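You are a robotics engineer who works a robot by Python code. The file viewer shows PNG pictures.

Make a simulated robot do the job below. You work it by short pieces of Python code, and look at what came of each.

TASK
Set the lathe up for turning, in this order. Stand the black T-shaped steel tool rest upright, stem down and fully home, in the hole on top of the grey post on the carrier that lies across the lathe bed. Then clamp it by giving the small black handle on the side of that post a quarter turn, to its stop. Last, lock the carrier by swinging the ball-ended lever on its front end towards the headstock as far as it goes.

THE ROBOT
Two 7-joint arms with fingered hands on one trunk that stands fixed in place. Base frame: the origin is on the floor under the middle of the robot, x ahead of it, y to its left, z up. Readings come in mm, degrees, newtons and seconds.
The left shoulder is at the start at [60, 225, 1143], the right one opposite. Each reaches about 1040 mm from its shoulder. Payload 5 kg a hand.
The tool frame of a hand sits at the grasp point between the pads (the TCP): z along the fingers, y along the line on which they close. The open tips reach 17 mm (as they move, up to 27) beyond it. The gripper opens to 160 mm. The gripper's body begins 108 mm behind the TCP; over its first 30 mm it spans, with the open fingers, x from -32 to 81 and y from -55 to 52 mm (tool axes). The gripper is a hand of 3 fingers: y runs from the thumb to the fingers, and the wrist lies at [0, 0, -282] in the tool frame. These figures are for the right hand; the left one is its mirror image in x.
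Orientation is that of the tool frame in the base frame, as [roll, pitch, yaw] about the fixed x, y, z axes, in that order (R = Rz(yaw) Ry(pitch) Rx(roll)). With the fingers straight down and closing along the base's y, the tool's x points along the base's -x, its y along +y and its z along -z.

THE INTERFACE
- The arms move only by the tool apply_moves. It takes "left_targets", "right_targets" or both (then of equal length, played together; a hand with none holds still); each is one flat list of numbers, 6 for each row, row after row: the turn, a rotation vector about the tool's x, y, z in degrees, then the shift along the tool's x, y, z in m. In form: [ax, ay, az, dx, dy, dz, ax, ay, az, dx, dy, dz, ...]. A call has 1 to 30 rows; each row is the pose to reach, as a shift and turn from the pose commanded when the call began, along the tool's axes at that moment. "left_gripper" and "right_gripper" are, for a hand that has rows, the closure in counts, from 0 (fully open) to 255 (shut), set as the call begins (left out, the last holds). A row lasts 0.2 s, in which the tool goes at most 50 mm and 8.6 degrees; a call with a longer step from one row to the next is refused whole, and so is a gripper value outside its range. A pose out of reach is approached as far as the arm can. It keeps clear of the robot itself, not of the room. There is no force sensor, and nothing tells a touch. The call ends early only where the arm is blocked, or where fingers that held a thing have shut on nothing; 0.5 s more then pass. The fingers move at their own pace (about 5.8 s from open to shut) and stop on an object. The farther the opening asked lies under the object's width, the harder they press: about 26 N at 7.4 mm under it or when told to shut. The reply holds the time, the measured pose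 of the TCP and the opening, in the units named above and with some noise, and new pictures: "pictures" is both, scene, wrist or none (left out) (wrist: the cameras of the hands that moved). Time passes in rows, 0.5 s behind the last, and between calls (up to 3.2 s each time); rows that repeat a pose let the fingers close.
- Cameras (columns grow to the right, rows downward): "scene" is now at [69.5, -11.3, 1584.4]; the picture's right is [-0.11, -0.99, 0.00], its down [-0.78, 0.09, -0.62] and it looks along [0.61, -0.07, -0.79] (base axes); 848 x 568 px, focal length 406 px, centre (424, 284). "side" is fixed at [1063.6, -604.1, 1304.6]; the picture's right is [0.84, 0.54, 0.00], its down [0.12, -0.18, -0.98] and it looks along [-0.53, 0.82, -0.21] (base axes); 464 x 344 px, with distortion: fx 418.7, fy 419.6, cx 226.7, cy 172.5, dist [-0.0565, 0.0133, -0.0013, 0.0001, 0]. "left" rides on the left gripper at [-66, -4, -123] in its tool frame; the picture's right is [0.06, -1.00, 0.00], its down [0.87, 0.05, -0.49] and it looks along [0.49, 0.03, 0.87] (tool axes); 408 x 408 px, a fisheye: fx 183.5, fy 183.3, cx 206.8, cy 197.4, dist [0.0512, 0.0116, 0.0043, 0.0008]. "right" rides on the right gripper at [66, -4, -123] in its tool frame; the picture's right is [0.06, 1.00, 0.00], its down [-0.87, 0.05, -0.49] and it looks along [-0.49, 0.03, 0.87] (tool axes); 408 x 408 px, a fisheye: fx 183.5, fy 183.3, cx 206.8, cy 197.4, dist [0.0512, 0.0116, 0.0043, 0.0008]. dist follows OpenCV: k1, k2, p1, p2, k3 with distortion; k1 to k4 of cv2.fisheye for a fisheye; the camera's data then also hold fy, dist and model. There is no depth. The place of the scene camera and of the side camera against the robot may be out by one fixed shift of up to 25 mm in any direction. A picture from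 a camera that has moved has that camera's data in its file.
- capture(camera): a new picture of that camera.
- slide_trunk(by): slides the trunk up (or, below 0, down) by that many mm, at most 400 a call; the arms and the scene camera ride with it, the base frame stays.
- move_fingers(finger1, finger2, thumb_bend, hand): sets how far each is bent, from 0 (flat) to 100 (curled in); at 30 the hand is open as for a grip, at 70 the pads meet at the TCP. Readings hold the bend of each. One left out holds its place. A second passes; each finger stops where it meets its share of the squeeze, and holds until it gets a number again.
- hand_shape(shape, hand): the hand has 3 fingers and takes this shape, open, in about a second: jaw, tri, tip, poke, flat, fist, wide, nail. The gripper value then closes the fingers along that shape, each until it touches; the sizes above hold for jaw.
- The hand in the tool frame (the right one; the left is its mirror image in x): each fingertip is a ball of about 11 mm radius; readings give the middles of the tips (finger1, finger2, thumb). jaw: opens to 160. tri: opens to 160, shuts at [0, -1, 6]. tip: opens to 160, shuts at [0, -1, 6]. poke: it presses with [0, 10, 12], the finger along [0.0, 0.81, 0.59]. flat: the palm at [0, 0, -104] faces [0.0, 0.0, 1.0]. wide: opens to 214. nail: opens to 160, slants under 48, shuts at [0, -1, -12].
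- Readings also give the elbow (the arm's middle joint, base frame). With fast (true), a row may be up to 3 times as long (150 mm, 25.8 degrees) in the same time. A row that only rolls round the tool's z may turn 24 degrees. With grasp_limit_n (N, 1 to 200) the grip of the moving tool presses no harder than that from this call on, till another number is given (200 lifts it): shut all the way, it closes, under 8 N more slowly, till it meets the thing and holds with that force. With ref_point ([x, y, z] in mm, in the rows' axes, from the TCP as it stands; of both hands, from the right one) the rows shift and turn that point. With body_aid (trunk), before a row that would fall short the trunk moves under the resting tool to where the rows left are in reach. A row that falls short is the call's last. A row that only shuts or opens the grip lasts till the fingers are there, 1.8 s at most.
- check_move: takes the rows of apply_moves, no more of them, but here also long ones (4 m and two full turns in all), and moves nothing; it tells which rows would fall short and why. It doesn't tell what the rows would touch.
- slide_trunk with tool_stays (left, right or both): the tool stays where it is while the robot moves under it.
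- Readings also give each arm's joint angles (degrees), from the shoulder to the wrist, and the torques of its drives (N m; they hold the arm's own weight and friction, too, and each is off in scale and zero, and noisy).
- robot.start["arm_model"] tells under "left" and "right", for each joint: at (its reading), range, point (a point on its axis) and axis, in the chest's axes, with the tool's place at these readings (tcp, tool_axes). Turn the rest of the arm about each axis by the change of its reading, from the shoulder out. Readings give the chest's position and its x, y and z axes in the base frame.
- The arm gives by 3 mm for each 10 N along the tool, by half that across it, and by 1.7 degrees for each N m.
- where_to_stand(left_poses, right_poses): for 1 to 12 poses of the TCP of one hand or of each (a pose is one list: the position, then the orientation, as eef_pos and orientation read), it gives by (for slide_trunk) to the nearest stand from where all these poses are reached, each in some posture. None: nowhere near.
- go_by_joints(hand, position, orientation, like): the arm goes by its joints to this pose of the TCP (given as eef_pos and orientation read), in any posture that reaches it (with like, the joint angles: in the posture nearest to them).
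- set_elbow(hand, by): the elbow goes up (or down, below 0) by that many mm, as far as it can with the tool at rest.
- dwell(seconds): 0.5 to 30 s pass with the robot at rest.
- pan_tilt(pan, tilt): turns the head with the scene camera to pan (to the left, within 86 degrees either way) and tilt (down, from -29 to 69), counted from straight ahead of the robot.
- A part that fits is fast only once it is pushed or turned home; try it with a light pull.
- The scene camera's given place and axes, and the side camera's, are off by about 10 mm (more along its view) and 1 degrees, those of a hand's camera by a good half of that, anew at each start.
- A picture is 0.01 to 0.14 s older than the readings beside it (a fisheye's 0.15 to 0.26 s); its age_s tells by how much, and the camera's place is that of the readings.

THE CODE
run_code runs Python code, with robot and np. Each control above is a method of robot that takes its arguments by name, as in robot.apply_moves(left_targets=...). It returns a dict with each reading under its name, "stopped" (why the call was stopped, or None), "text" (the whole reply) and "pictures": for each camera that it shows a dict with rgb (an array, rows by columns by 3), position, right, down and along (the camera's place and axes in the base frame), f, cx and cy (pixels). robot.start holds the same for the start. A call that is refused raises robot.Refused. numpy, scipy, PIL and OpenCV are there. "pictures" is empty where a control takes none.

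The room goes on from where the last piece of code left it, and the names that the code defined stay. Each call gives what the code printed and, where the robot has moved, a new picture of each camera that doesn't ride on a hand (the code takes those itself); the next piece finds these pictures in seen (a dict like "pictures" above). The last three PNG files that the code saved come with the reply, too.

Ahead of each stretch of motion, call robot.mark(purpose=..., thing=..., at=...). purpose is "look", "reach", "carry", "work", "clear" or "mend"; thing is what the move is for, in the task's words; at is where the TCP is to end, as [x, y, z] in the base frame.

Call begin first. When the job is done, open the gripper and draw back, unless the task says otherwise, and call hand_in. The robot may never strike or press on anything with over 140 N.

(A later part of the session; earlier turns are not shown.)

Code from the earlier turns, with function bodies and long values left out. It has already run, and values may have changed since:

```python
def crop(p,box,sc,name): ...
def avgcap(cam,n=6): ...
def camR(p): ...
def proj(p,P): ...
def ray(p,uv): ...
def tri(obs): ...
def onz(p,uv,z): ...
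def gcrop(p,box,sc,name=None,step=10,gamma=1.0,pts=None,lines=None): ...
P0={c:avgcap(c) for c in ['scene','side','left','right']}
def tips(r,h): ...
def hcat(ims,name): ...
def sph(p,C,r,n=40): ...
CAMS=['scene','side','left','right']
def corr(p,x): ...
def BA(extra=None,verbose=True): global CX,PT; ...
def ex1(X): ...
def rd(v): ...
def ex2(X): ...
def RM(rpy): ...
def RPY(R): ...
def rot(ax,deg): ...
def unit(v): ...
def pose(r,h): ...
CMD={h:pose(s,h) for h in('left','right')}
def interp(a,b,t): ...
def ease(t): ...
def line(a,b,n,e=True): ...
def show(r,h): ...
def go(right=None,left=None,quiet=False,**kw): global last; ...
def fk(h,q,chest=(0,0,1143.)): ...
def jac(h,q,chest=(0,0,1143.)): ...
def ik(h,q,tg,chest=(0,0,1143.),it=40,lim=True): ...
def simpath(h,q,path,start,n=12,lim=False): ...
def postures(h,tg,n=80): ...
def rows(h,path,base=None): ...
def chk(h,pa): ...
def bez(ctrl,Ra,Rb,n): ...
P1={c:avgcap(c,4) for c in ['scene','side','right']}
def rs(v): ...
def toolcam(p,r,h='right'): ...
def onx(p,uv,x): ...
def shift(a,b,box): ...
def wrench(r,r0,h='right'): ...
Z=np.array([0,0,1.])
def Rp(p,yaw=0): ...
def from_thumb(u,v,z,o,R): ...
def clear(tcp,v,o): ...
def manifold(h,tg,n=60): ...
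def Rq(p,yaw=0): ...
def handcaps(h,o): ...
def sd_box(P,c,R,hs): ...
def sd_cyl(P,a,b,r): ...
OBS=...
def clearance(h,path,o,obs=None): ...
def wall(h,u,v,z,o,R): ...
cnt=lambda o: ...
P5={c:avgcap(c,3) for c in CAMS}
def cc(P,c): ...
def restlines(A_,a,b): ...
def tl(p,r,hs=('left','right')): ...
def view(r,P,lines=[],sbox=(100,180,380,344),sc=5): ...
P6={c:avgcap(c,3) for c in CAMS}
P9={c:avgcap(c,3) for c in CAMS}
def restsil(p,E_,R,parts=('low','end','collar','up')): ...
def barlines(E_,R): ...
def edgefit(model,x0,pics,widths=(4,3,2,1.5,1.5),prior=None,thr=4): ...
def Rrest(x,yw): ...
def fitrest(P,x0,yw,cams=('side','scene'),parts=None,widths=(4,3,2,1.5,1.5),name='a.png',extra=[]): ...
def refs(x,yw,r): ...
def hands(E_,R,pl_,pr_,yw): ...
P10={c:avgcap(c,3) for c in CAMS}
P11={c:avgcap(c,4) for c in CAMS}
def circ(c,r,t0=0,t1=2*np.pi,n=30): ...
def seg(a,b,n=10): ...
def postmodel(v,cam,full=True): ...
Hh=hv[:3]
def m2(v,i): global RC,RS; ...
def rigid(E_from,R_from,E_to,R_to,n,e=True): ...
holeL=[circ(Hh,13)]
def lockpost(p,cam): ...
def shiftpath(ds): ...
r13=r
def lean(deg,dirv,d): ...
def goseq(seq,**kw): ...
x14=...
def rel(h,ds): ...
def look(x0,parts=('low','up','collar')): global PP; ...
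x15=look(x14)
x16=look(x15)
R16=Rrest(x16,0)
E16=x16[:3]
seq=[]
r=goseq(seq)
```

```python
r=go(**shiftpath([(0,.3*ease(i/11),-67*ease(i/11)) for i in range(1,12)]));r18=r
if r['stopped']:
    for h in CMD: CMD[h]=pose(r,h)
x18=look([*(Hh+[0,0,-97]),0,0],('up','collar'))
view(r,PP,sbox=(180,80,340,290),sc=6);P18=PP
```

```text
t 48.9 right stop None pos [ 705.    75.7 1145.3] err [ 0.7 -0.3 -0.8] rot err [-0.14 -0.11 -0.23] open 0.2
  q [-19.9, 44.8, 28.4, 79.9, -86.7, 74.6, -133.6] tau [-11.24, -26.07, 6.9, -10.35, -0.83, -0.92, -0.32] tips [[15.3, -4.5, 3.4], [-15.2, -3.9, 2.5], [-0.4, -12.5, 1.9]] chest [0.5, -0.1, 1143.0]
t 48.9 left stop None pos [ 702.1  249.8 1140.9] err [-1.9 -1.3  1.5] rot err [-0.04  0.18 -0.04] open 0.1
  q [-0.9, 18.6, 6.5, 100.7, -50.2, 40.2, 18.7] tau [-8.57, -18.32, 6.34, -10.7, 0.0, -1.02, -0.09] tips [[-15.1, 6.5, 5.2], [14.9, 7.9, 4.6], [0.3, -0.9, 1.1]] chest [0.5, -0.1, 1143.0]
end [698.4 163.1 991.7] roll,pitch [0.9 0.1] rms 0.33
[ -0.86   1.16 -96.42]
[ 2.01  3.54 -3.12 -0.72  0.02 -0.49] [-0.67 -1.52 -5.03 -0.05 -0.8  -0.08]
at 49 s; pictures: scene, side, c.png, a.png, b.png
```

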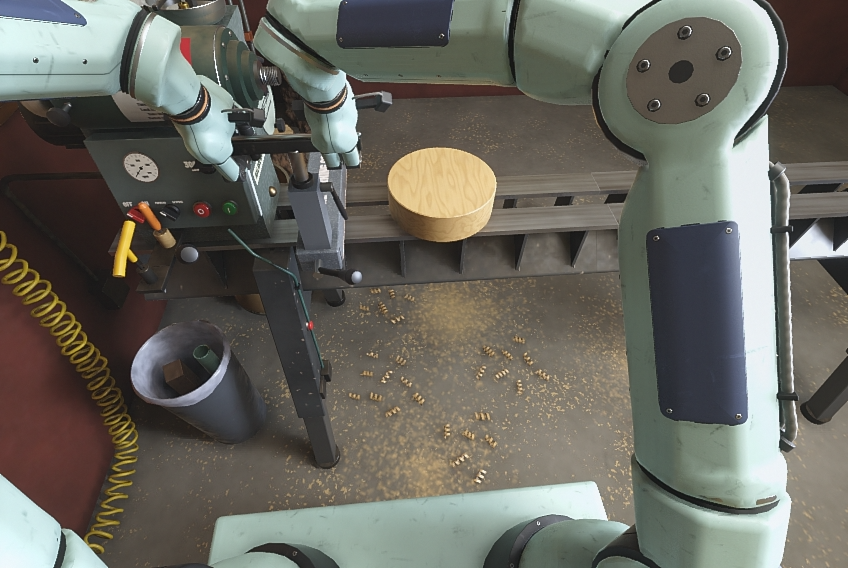

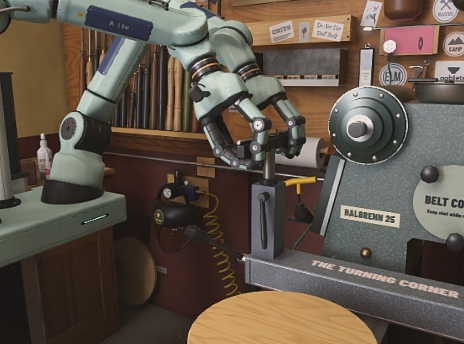

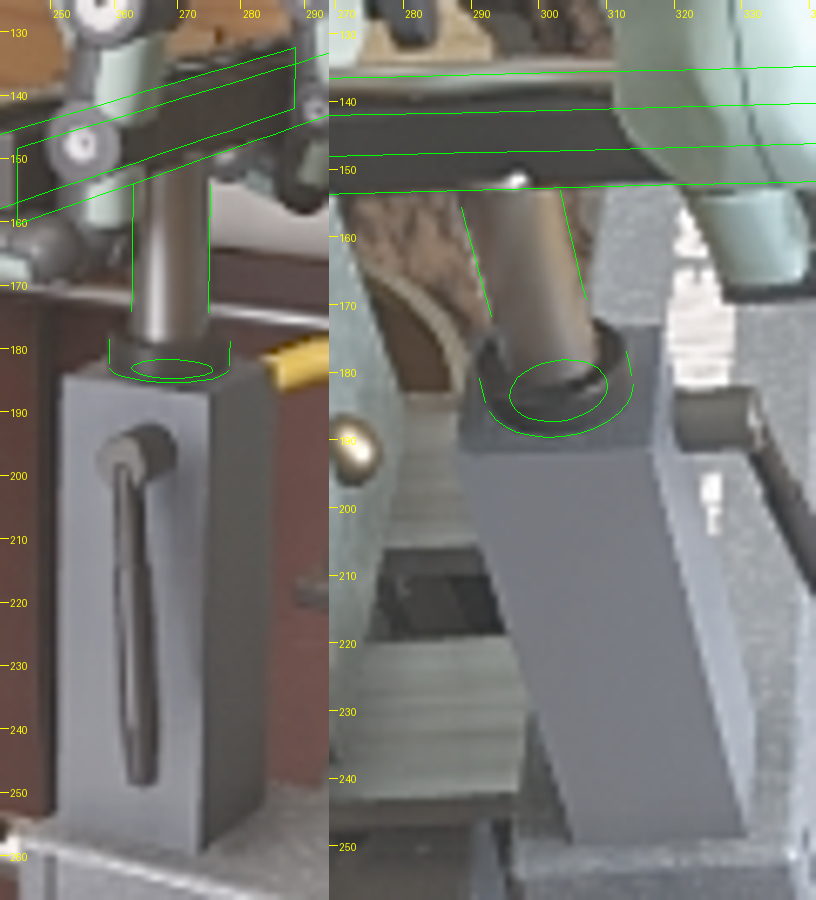

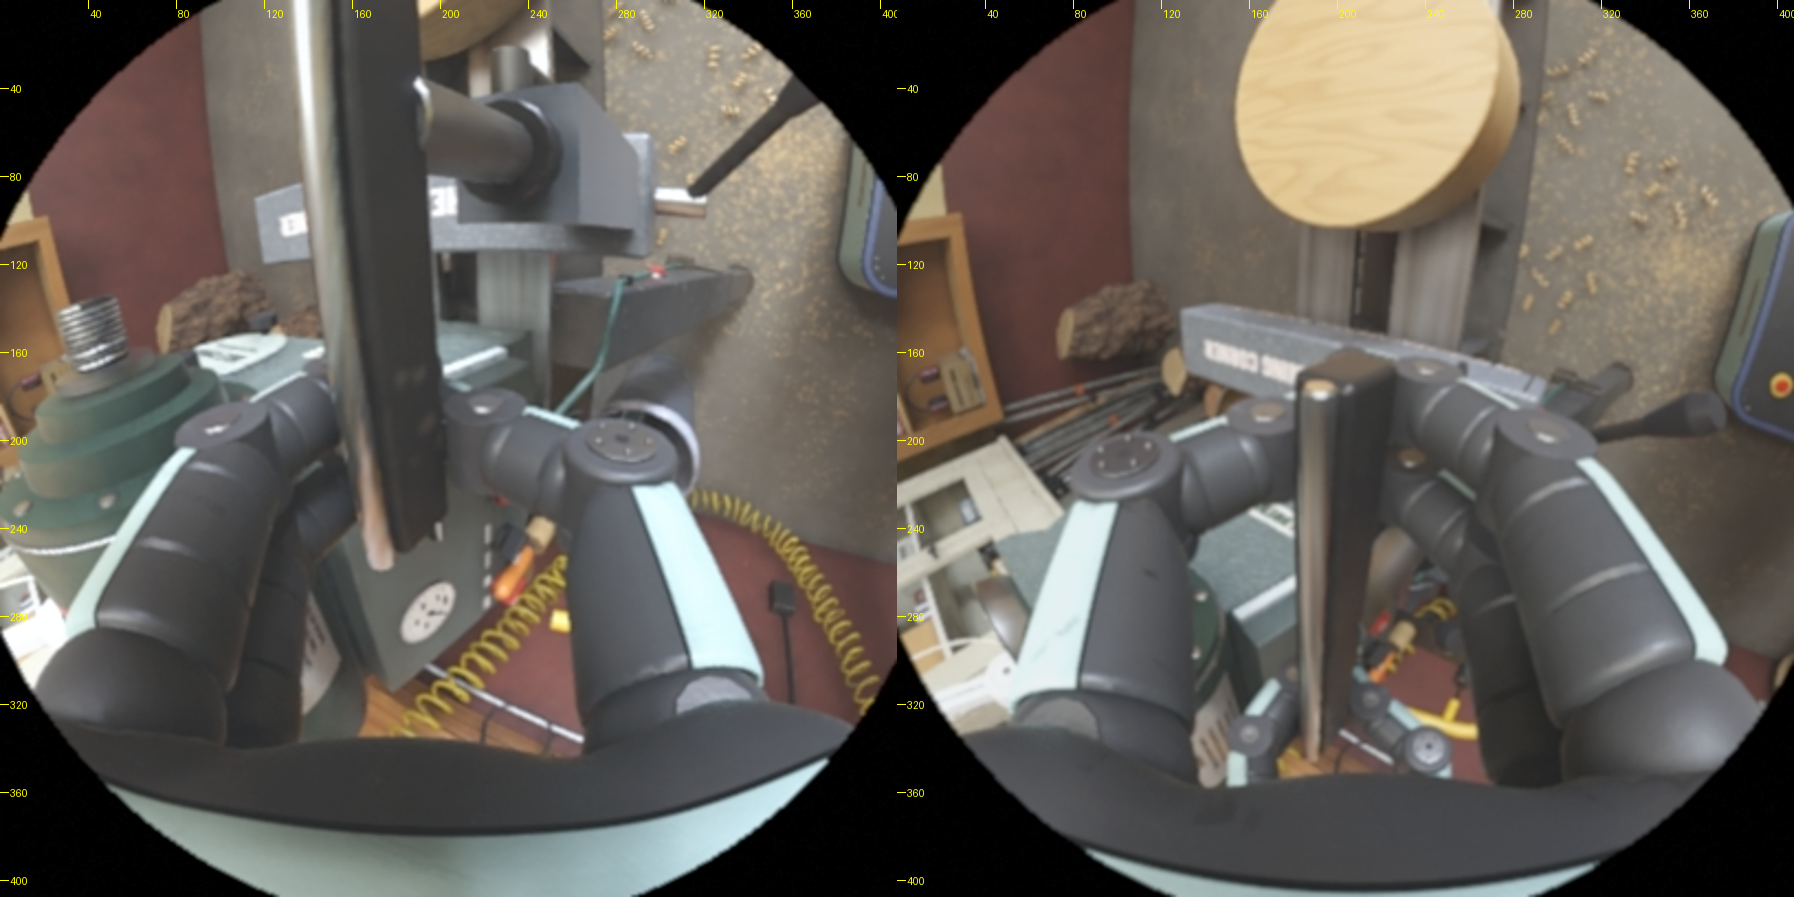

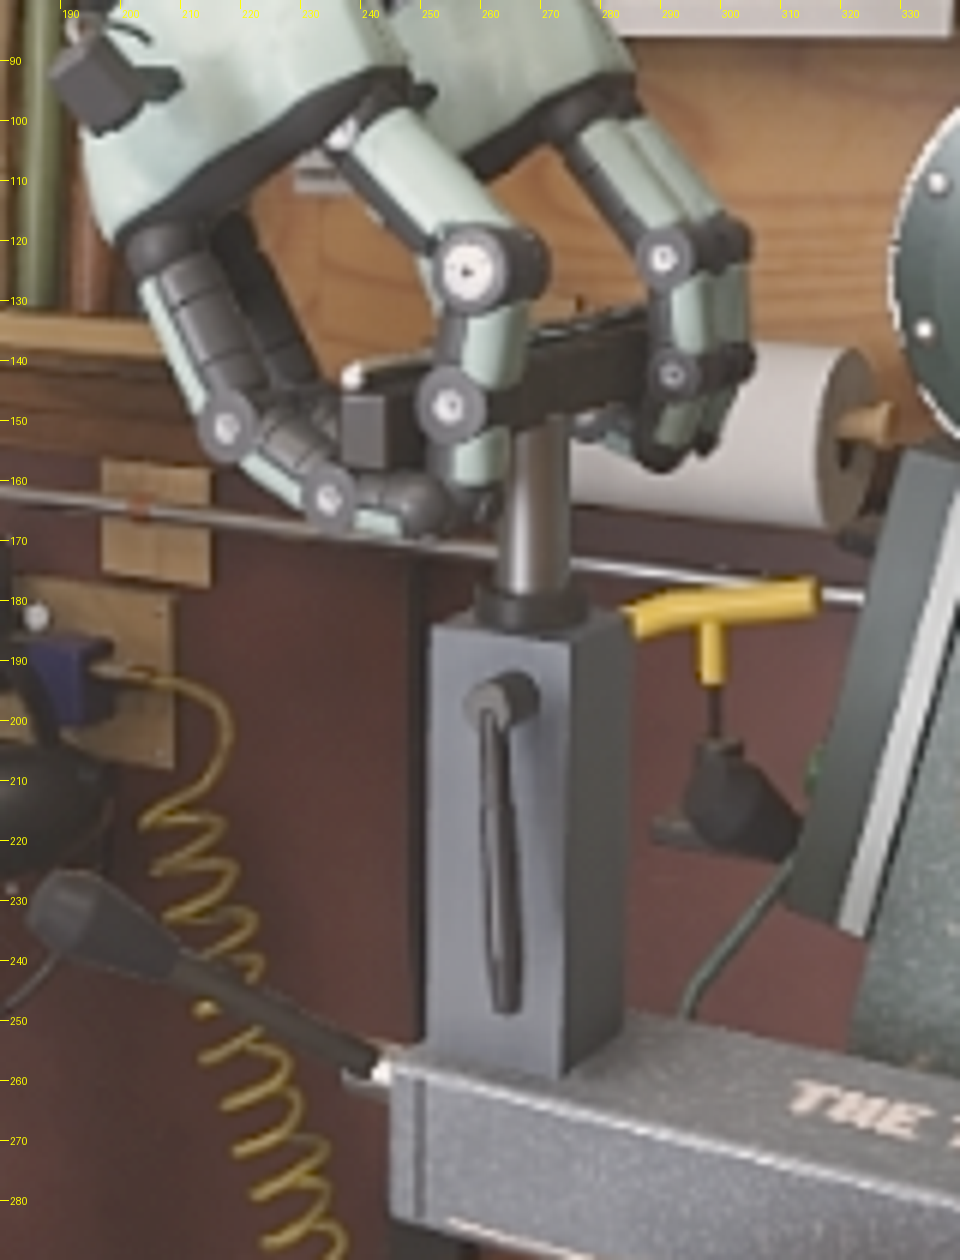

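```python
pts=[PT[k] for k in('hub','htip','ball','shaftend')]
hcat([gcrop(cc(P5,'left'),(140,250,240,350),6,gamma=.6,pts=pts),gcrop(cc(P9,'left'),(200,245,280,345),6,gamma=.6,pts=pts),gcrop(cc(P6,'left'),(130,270,290,350),5,gamma=.6,pts=pts)],'a.png')
hcat([gcrop(cc(P11,'left'),(275,20,375,115),6,gamma=.6,pts=pts),gcrop(cc(P10,'left'),(300,190,408,270),6,gamma=.6,pts=pts),gcrop(cc(P11,'right'),(255,135,365,195),6,gamma=.6,pts=pts)],'b.png')
```

```text
at 49 s; pictures: a.png, b.png
```

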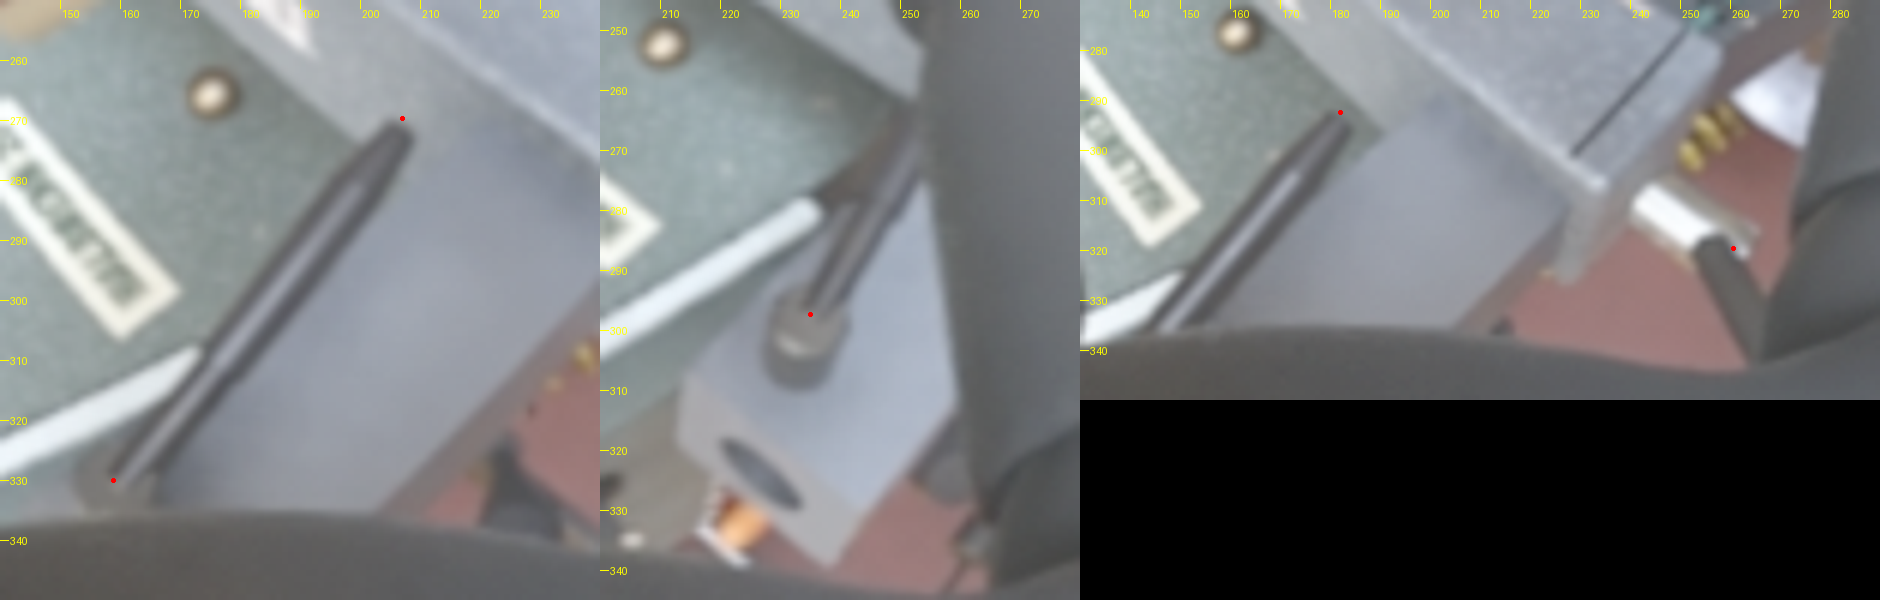

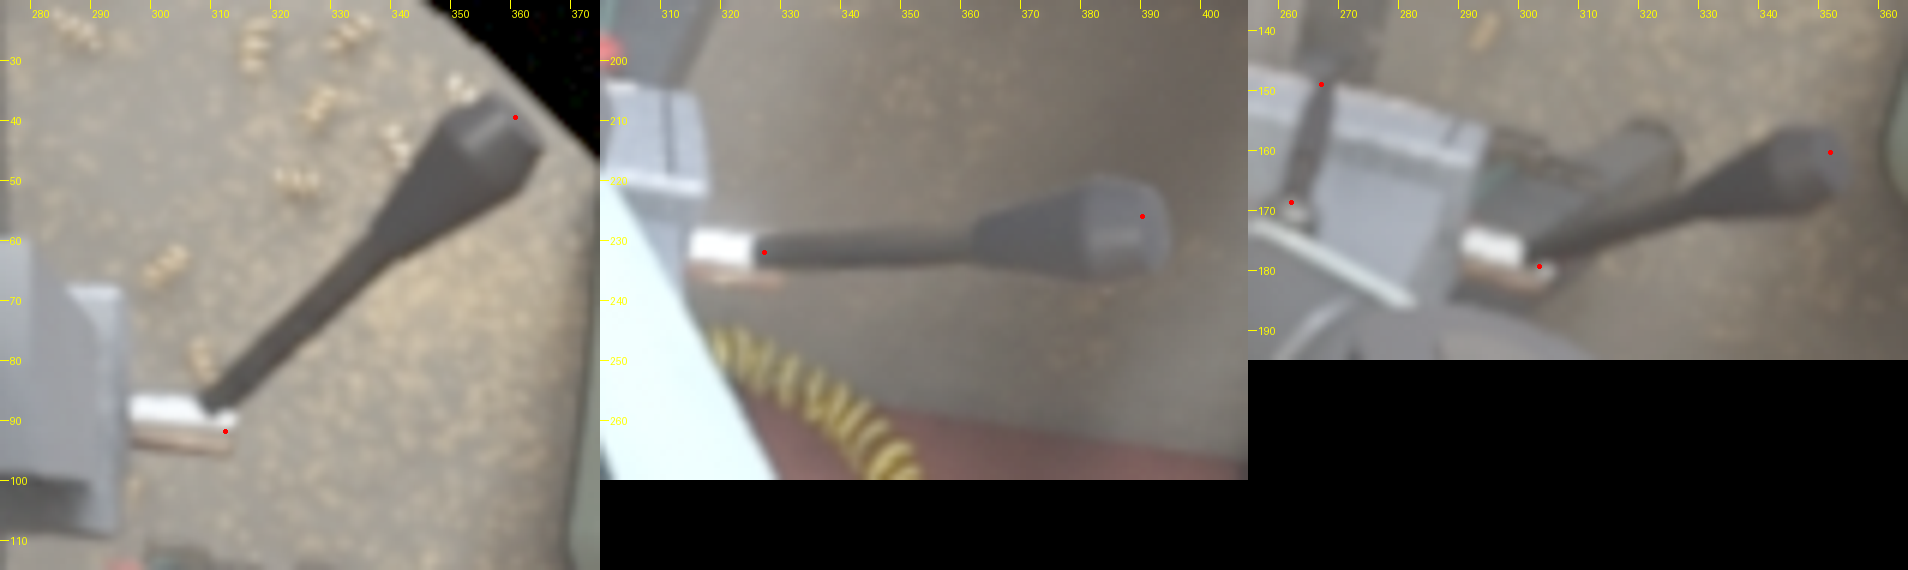

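```python
def T_(*o):
    P,e=tri([(cc(a,b),np.array(c)) for a,b,c in o]);print(P,e);return P
hub=T_((P0,'scene',(332,186.5)),(P0,'side',(261,197.5)),(P5,'left',(158.7,330)),(P9,'left',(235,298)),(P11,'right',(262,169)))
htip=T_((P0,'scene',(346.3,218.5)),(P0,'side',(264.6,248.5)),(P5,'left',(207.3,271.5)),(P6,'left',(182.6,293.8)),(P11,'right',(267,149)),(P1,'right',(379.5,158.3)))
shaft=T_((P0,'scene',(317.5,274.8)),(P11,'left',(313.5,91.5)),(P6,'left',(262,321)),(P10,'left',(329,232.7)),(P11,'right',(304.3,179.7)),(P0,'left',(237.5,61.5)))
knob=T_((P0,'scene',(352.3,276.5)),(P0,'side',(193,232.2)),(P11,'left',(355.3,44.5)),(P10,'left',(383.5,228)),(P11,'right',(346,163.7)),(P0,'left',(274.8,83.3)))
print('handle angle',np.degrees(np.arctan2(htip[0]-hub[0],hub[2]-htip[2])),np.hypot(htip[0]-hub[0],hub[2]-htip[2]))
for k in(knob,PT['ball']): d=k-shaft;print('lever',d,np.hypot(d[1],d[2]),np.degrees(np.arctan2(d[1],d[2])))
gcrop(P0['scene'],(100,170,380,400),5,'a.png',step=20,gamma=.6)
gcrop(P0['left'],(70,0,300,130),6,'b.png',step=20,gamma=.7)
gcrop(P11['left'],(220,60,380,230),6,'c.png',step=20,gamma=.7)
```

```text
[ 706.4  112.9 1070.6] [[-0.1, -0.1], [0.0, -0.1], [0.1, 0.2], [-0.1, -0.4], [0.2, -0.1]]
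[722.7 100.1 972.1] [[-0.1, -0.1], [-0.1, -0.2], [-0.1, -1.2], [-0.5, -0.7], [0.4, 0.3], [0.8, -0.4]]
[628.  166.5 905.5] [[-0.2, 0.4], [-0.0, 0.2], [-0.6, 0.2], [-0.6, -0.2], [0.0, 0.1], [0.6, 0.4]]
[560.   84.3 979.3] [[-0.3, -0.3], [0.2, -0.3], [0.0, 1.3], [-0.6, -0.4], [0.3, -0.6], [0.7, 0.5]]
handle angle 9.396280666946643 99.83957131318213
lever [-68.  -82.2  73.8] 110.46845703638661 -48.082180824528166
lever [-75.72415407 -91.54152281  80.47057913] 121.8825849085508 -48.68255864575654
at 49 s; pictures: a.png, b.png, c.png
```

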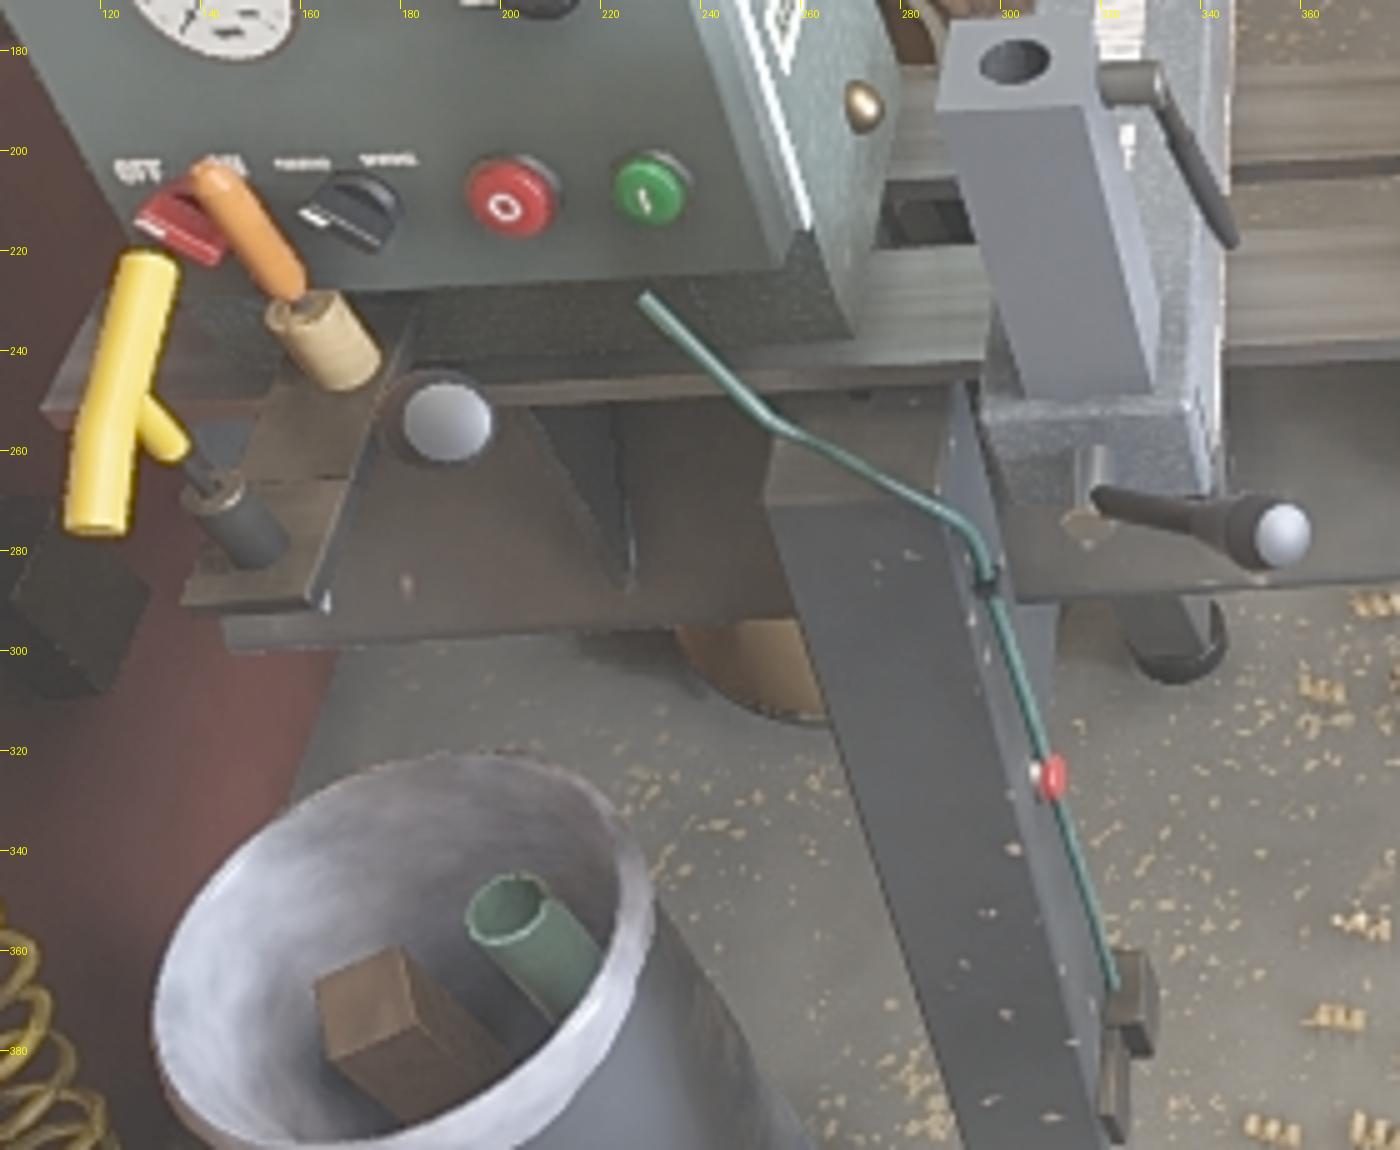

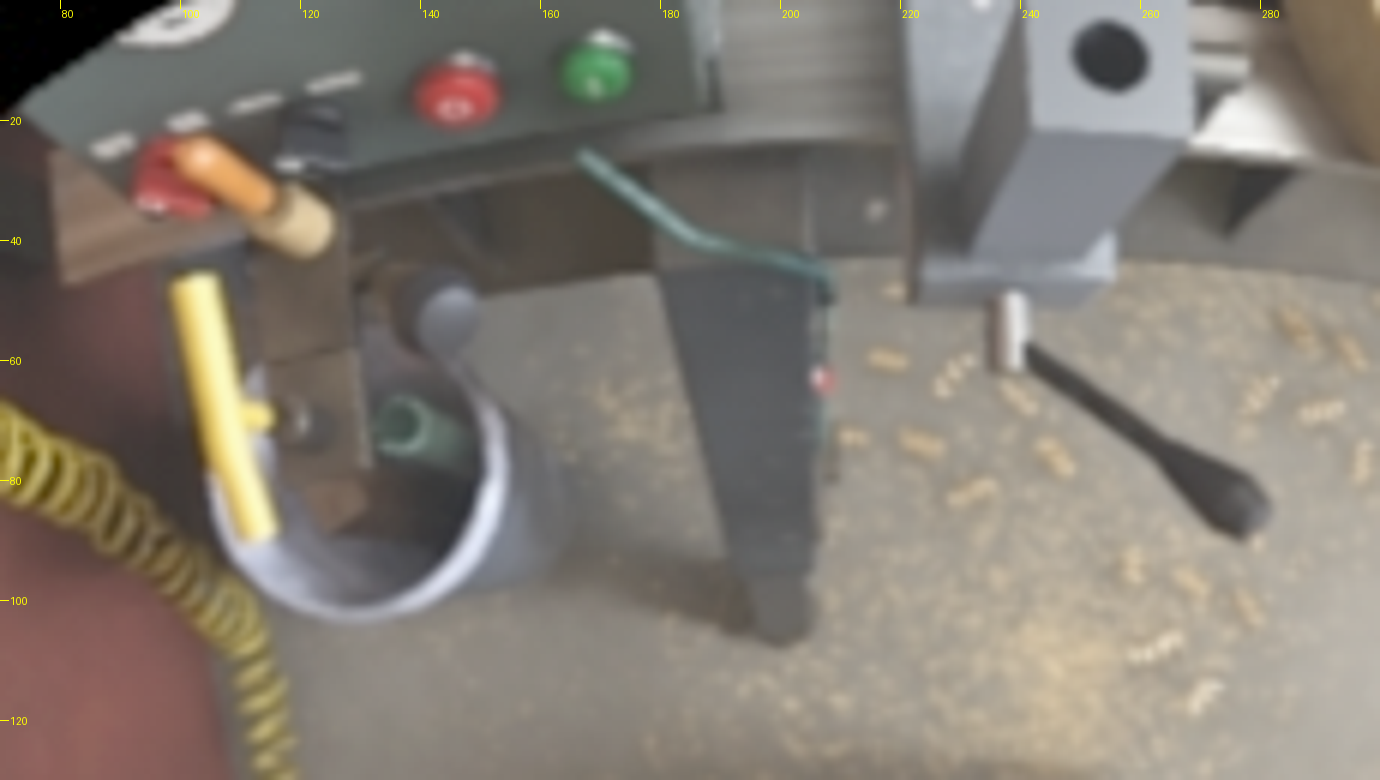

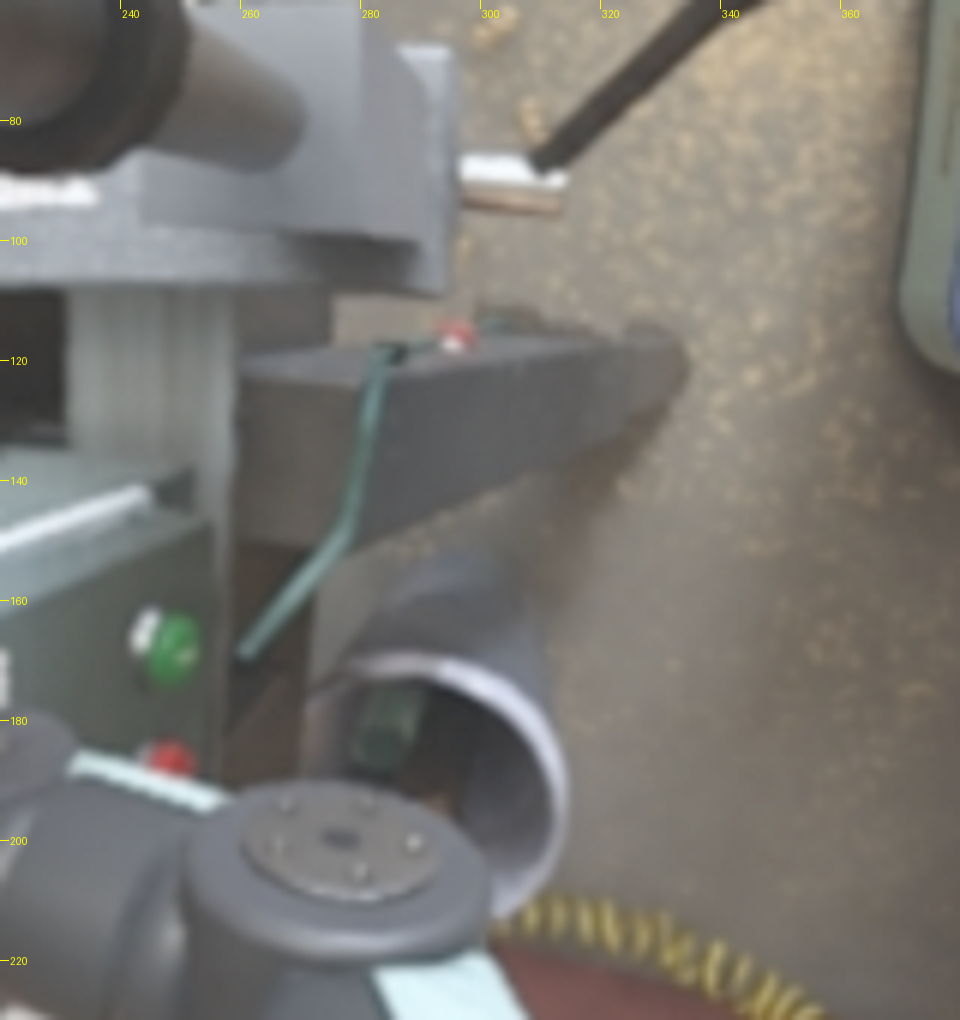

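```python
hk=T_((P0,'scene',(189.3,254.5)),(P0,'left',(144.5,52)));yk=T_((P0,'scene',(119.5,276)),(P0,'left',(112.5,89.5)));yk2=T_((P0,'scene',(129.5,221)),(P0,'left',(102.5,46)))
OBS['bar']=lambda P:sd_box(P,Hh+[0,0,68.2+14.5],np.eye(3),np.array([8.5,114,14.5]))
OBS['stem']=lambda P:sd_cyl(P,Hh,Hh+[0,0,70],19)
OBS['hub']=lambda P:sd_cyl(P,hub,hub+[0,23,0],10)
OBS['hk']=lambda P:sd_cyl(P,hk,hk+[90,60,-90],20);OBS['key']=lambda P:sd_cyl(P,yk,yk2,12)
def hdir(a): return np.array([-np.sin(np.radians(a)),0,-np.cos(np.radians(a))])   # a=0 down, +90 towards the robot
def hpt(a,r_): return hub+hdir(a)*r_+[0,-12.8*r_/100,0]
def hobs(a): return lambda P:sd_cyl(P,hub,hpt(a,100),6.3)
def kpt(a): return np.array([560,shaft[1]+110.5*np.sin(np.radians(a)),shaft[2]+110.5*np.cos(np.radians(a))])
def lobs(a):
    b=np.array([638,shaft[1],shaft[2]]);d=unit(kpt(a)-b)
    return lambda P:np.minimum(np.minimum(sd_cyl(P,b,kpt(a),6),sd_cyl(P,kpt(a)-d*28,kpt(a),12)),sd_cyl(P,kpt(a)-d*10,kpt(a)+d*14,16))
OBS['handle']=hobs(-9.4);OBS['lever']=lobs(-48.3)
def frame(z,y):
    z=unit(z);y=unit(np.array(y,float)-z*(z@np.array(y,float)));return np.c_[np.cross(y,z),y,z]
OH=56
def hpose(a,gap=0,r_=78,dy=6):
    tang=hdir(a+90);th=hpt(a,r_)-tang*(18.3+gap)+[0,dy,0]
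    t=(a+9.4)/100
    R=frame(np.array([.36,.88,-.30])*(1-t)+np.array([.30,.94,-.12])*t,hdir(90+8+62*t))
    return (th-R@[0,-(12+OH/2),5],R)
hp=[hpose(a) for a in(-9.4,15,40,65,90)]
for a,q in zip((-9.4,15,40,65,90),hp): clearance('right',[q],OH,{**OBS,'handle':hobs(a)})
h0=hpose(-9.4,8);preH=(h0[0]+[0,-42,4],h0[1])
clearance('right',line(preH,h0,8),OH)
outR=(CMD['right'][0]-Rp(72)[:,2]*62,CMD['right'][1]);outL=(CMD['left'][0]-Rp(72)[:,2]*62,CMD['left'][1])
clearance('right',line(CMD['right'],outR,12),OH);clearance('left',line(CMD['left'],outL,12),OH)
sideR=(CMD['right'][0]+[2,-65,0],CMD['right'][1])
clearance('right',line(CMD['right'],sideR,12),30)
simpath('right',r18['right_joint angles'],[sideR,preH]+hp,CMD['right'])
```

```text
[668.6 415.8 947.2] [[0.3, -0.1], [-0.2, 0.1]]
[578.6 494.4 997.1] [[-1.2, 0.2], [0.6, -0.4]]
[ 680.9  489.8 1033.2] [[0.1, -0.0], [-0.1, 0.1]]
right {'disc': (79.3, 0), 'post': (-4.3, 0), 'carrier': (37.7, 0), 'handle': (-0.3, 0), 'lever': (31.9, 0), 'stem': (67.8, 0), 'hub': (50.6, 0)}
right {'post': (15.1, 0), 'carrier': (43.4, 0), 'handle': (-1.0, 0), 'lever': (23.6, 0), 'stem': (61.6, 0), 'hub': (56.2, 0)}
right {'post': (15.3, 0), 'carrier': (51.9, 0), 'handle': (-0.9, 0), 'lever': (38.9, 0), 'stem': (56.7, 0), 'hub': (58.2, 0)}
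right {'post': (28.3, 0), 'carrier': (76.6, 0), 'handle': (-0.0, 0), 'lever': (56.1, 0), 'stem': (59.6, 0), 'hub': (58.2, 0)}
right {'post': (40.4, 0), 'handle': (0.7, 0), 'lever': (52.2, 0), 'bar': (65.7, 0), 'stem': (59.6, 0), 'hub': (58.2, 0)}
right {'disc': (60.1, 0), 'post': (-12.2, 6), 'carrier': (39.0, 7), 'handle': (7.7, 7), 'lever': (39.6, 7), 'stem': (64.3, 7), 'hub': (42.1, 1)}
right {'post': (46.5, 0), 'handle': (50.6, 0), 'bar': (10.3, 1), 'stem': (46.6, 0), 'hub': (44.8, 0)}
left {'post': (55.8, 0), 'head': (16.8, 0), 'cyl': (24.1, 0), 'bar': (10.3, 6), 'stem': (54.6, 2)}
right {'post': (50.9, 0), 'handle': (51.7, 0), 'bar': (1.7, 0), 'stem': (44.8, 0), 'hub': (45.5, 0)}
[ 706.   11. 1146.] [ -13.   39.   30.   87.  -85.   70. -135.] 0.0 elbow [ 328. -249. 1444.] wrist [ 557.   17. 1385.]
[ 706.   78. 1004.] [  38.   78.   67.   99.  -58.   15. -132.] 0.0 elbow [ 393. -453. 1135.] wrist [ 605. -171. 1089.]
[698. 120. 999.] [  32.   75.   61.   99.  -57.    7. -125.] 0.0 elbow [ 411. -423. 1159.] wrist [ 597. -129. 1084.]
[ 668.  121. 1004.] [  34.   75.   60.  105.  -48.    2. -114.] 0.0 elbow [ 404. -436. 1160.] wrist [ 570. -133. 1077.]
[ 640.  120. 1024.] [  37.   74.   62.  110.  -38.   -1. -105.] 0.0 elbow [ 394. -450. 1161.] wrist [ 546. -139. 1084.]
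[ 621.  117. 1054.] [ 39.  73.  65. 114. -30.  -0. -96.] 0.0 elbow [ 385. -464. 1162.] wrist [ 532. -146. 1101.]
[ 615.  113. 1090.] [ 41.  73.  69. 114. -22.   2. -88.] 0.0 elbow [ 378. -472. 1163.] wrist [ 530. -154. 1125.]
at 49 s; pictures: none, as the robot has not moved
```

```python
OH=44
def hpose(a,gap=0,r_=78,dy=4):
    tang=hdir(a+90);th=hpt(a,r_)-tang*(18.3+gap)+[0,dy,0]
    t=(a+9.4)/100
    R=frame(np.array([.14,.90,-.42])*(1-t)+np.array([.12,.96,-.22])*t,hdir(90+4+70*t))
    return (th-R@[0,-(12+OH/2),5],R)
angs=(-9.4,5,20,40,65,90,100)
hp=[hpose(a) for a in angs]
for a,q in zip(angs,hp):
    clearance('right',[q],OH,{**OBS,'handle':hobs(a)})
    P,rr=handcaps('right',OH);m=P[:,1]>0;print('   fingers to handle',(hobs(a)(P[m]@q[1].T+q[0])-rr[m]).min().round(1),'tips',(q[0]+np.array([[15,32,6],[-15,32,6],[0,-34,5]])@q[1].T).round().tolist())
h0=hpose(-9.4,12);preH=(h0[0]+[-3,-40,10],h0[1])
clearance('right',line(preH,h0,8),OH)
c0=CMD['right']
pR=[(c0[0]+np.array([1,0,0])*k/6,c0[1]) for k in range(1,7)]
ctrl=np.array([pR[-1][0],pR[-1][0]+[0,-75,2],pR[-1][0]+[0,-110,-20],preH[0]+[0,-50,30],preH[0]])
bb=bez(ctrl,c0[1],preH[1],19)
for i,(p,_) in enumerate(bb): pR.append((p,interp(c0,preH,ease(np.clip((i+1-3)/16,0,1)))[1]))
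clearance('right',pR[6:],OH)
cl0=CMD['left'];RLp=rot(Z,0)@cl0[1]
pL=[(cl0[0]+np.array([4,0,1.5])*k/8,cl0[1]) for k in range(1,9)]
pL+=bez([pL[-1][0],pL[-1][0]-Rp(66)[:,2]*70,[640,262,1235],[560,290,1240]],cl0[1],RLp,17)
clearance('left',pL[8:],50)
simpath('right',r18['right_joint angles'],pR[8::4]+hp,CMD['right'],5)
print(robot.check_move(left_targets=rows('left',pL[4:]+[pL[-1]]*7),right_targets=rows('right',pR[4:]+hp))['text'])
```

```text
right {'disc': (56.2, 0), 'post': (1.9, 0), 'carrier': (37.1, 0), 'handle': (0.4, 0), 'lever': (56.2, 0), 'bar': (79.4, 0), 'stem': (72.8, 0), 'hub': (49.3, 0)}
   fingers to handle 30.2 tips [[671.0, 112.0, 983.0], [673.0, 124.0, 1010.0], [737.0, 107.0, 997.0]]
right {'disc': (78.2, 0), 'post': (7.8, 0), 'carrier': (43.9, 0), 'handle': (0.4, 0), 'lever': (41.7, 0), 'stem': (71.2, 0), 'hub': (53.9, 0)}
   fingers to handle 32.5 tips [[651.0, 117.0, 988.0], [658.0, 127.0, 1015.0], [718.0, 107.0, 991.0]]
right {'post': (17.1, 0), 'carrier': (44.4, 0), 'handle': (0.3, 0), 'lever': (34.6, 0), 'stem': (67.6, 0), 'hub': (55.6, 0)}
   fingers to handle 34.0 tips [[631.0, 121.0, 999.0], [643.0, 129.0, 1025.0], [697.0, 107.0, 991.0]]
right {'post': (17.2, 0), 'carrier': (52.2, 0), 'handle': (-0.0, 0), 'lever': (44.8, 0), 'stem': (61.9, 0), 'hub': (57.8, 0)}
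   fingers to handle 33.8 tips [[610.0, 125.0, 1024.0], [628.0, 130.0, 1047.0], [670.0, 107.0, 999.0]]
right {'post': (29.7, 0), 'carrier': (76.8, 0), 'handle': (0.0, 0), 'lever': (62.1, 0), 'stem': (57.5, 0), 'hub': (58.4, 0)}
   fingers to handle 32.9 tips [[595.0, 127.0, 1064.0], [620.0, 128.0, 1081.0], [643.0, 107.0, 1021.0]]
right {'post': (41.5, 0), 'handle': (0.3, 0), 'lever': (64.0, 0), 'bar': (61.4, 0), 'stem': (54.1, 0), 'hub': (58.4, 0)}
   fingers to handle 30.9 tips [[597.0, 125.0, 1109.0], [626.0, 123.0, 1118.0], [628.0, 107.0, 1052.0]]
right {'post': (43.2, 0), 'handle': (0.4, 0), 'lever': (66.8, 0), 'bar': (51.0, 0), 'stem': (49.8, 0), 'hub': (58.4, 0)}
   fingers to handle 29.9 tips [[602.0, 124.0, 1127.0], [632.0, 121.0, 1132.0], [626.0, 107.0, 1066.0]]
right {'disc': (46.7, 2), 'post': (1.9, 7), 'carrier': (39.0, 7), 'handle': (11.9, 5), 'lever': (67.1, 7), 'bar': (77.5, 7), 'stem': (68.2, 7), 'hub': (39.3, 3)}
right {'disc': (47.2, 18), 'post': (41.9, 18), 'carrier': (65.2, 18), 'handle': (23.2, 18), 'lever': (78.2, 18), 'bar': (7.5, 0), 'stem': (47.0, 0), 'hub': (43.1, 18)}
left {'post': (57.4, 0), 'head': (16.8, 0), 'cyl': (22.4, 0), 'bar': (4.2, 4), 'stem': (54.4, 2)}
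[ 705.   57. 1146.] [ -18.   43.   29.   82.  -86.   73. -134.] 0.0 elbow [ 339. -214. 1434.] wrist [ 556.   63. 1385.]
[ 706.   11. 1132.] [  -3.   39.   36.   89.  -76.   61. -135.] 0.0 elbow [ 334. -289. 1432.] wrist [ 572.  -31. 1376.]
[ 709.    7. 1082.] [  18.   46.   51.   91.  -58.   46. -144.] 0.0 elbow [ 360. -378. 1366.] wrist [ 614. -137. 1305.]
[ 711.   45. 1028.] [  30.   66.   63.   88.  -47.   41. -157.] 0.0 elbow [ 400. -424. 1229.] wrist [ 656. -181. 1187.]
[ 712.   68. 1011.] [  33.   76.   68.   84.  -44.   43. -164.] 0.0 elbow [ 411. -424. 1157.] wrist [ 672. -185. 1129.]
[703. 108. 999.] [  29.   77.   66.   85.  -44.   38. -160.] 0.0 elbow [ 422. -403. 1154.] wrist [ 664. -145. 1117.]
[684. 110. 999.] [  31.   77.   65.   89.  -41.   34. -151.] 0.0 elbow [ 416. -414. 1155.] wrist [ 646. -147. 1109.]
[ 665.  111. 1004.] [  33.   76.   64.   94.  -36.   30. -142.] 0.0 elbow [ 410. -425. 1160.] wrist [ 627. -149. 1106.]
[ 643.  112. 1019.] [  34.   74.   64.   99.  -29.   26. -130.] 0.0 elbow [ 402. -437. 1170.] wrist [ 606. -152. 1111.]
[ 624.  112. 1049.] [  35.   71.   65.  103.  -20.   23. -117.] 0.0 elbow [ 394. -448. 1185.] wrist [ 589. -156. 1126.]
[ 619.  111. 1085.] [  36.   68.   66.  104.  -10.   24. -106.] 0.0 elbow [ 388. -453. 1202.] wrist [ 585. -162. 1148.]
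[ 621.  109. 1100.] [  36.   68.   66.  103.   -7.   25. -101.] 0.0 elbow [ 386. -453. 1208.] wrist [ 588. -164. 1157.]
every row is in reach
left fingertips at the last pose, as now bent (base frame): [[568.0, 275.0, 1240.0], [568.0, 305.0, 1241.0], [560.0, 290.0, 1238.0]]
right fingertips at the last pose, as now bent (base frame): [[607.0, 112.0, 1094.0], [636.0, 109.0, 1098.0], [623.0, 108.0, 1087.0]]
at 49 s; pictures: scene, side
```

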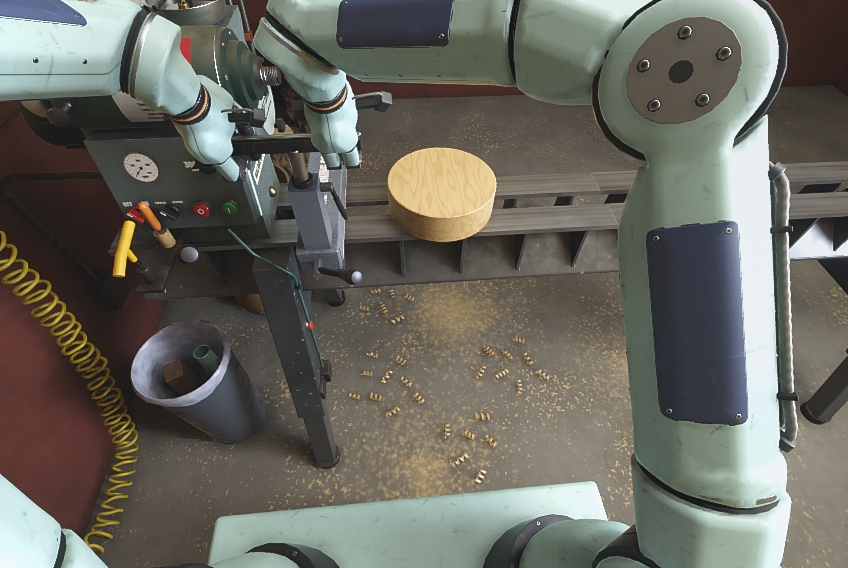

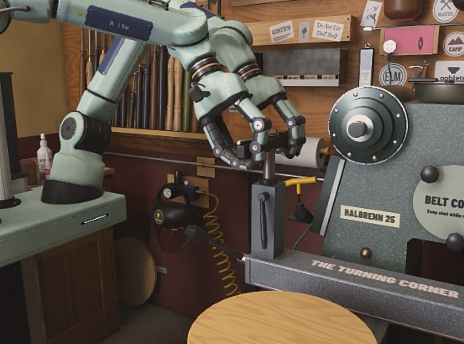

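```python
robot.mark(purpose='clear',thing='black T-shaped steel tool rest',at=[560.,290.,1240.])
r=go(right=rel('right',[(k/7,0,-k/7) for k in range(1,8)]),left=rel('left',[(3*k/7,0,-k/7) for k in range(1,8)]),right_gripper=cnt(44),left_gripper=cnt(56));r19=r
if r['stopped']:
    for h in CMD: CMD[h]=pose(r,h)
P19={c:avgcap(c,3) for c in CAMS}
view(r,P19,sbox=(180,80,340,290),sc=6)
```

```text
t 53.0 right stop None pos [ 705.2   73.4 1145.6] err [-0.1 -2.6  0.5] rot err [-0.04  0.09 -0.23] open 44.4
  q [-20.0, 44.8, 28.3, 79.5, -86.5, 74.9, -134.1] tau [-9.52, -24.08, 5.38, -9.23, -0.74, -0.66, -0.27] tips [[14.8, 33.7, 6.4], [-14.7, 32.5, 6.0], [0.1, -34.2, 5.4]] chest [-0.5, -0.0, 1143.5]
t 53.0 left stop None pos [ 705.9  250.5 1138.4] err [-1.1 -0.6 -0. ] rot err [-0.04  0.28 -0.04] open 55.8
  q [-0.7, 19.3, 6.5, 100.0, -50.1, 40.3, 18.3] tau [-6.64, -18.73, 4.91, -9.73, -0.14, -0.94, -0.09] tips [[-15.3, 39.6, 6.2], [14.8, 39.2, 6.2], [0.2, -39.0, 4.8]] chest [-0.5, -0.0, 1143.5]
at 53 s; pictures: scene, side, a.png, b.png
```

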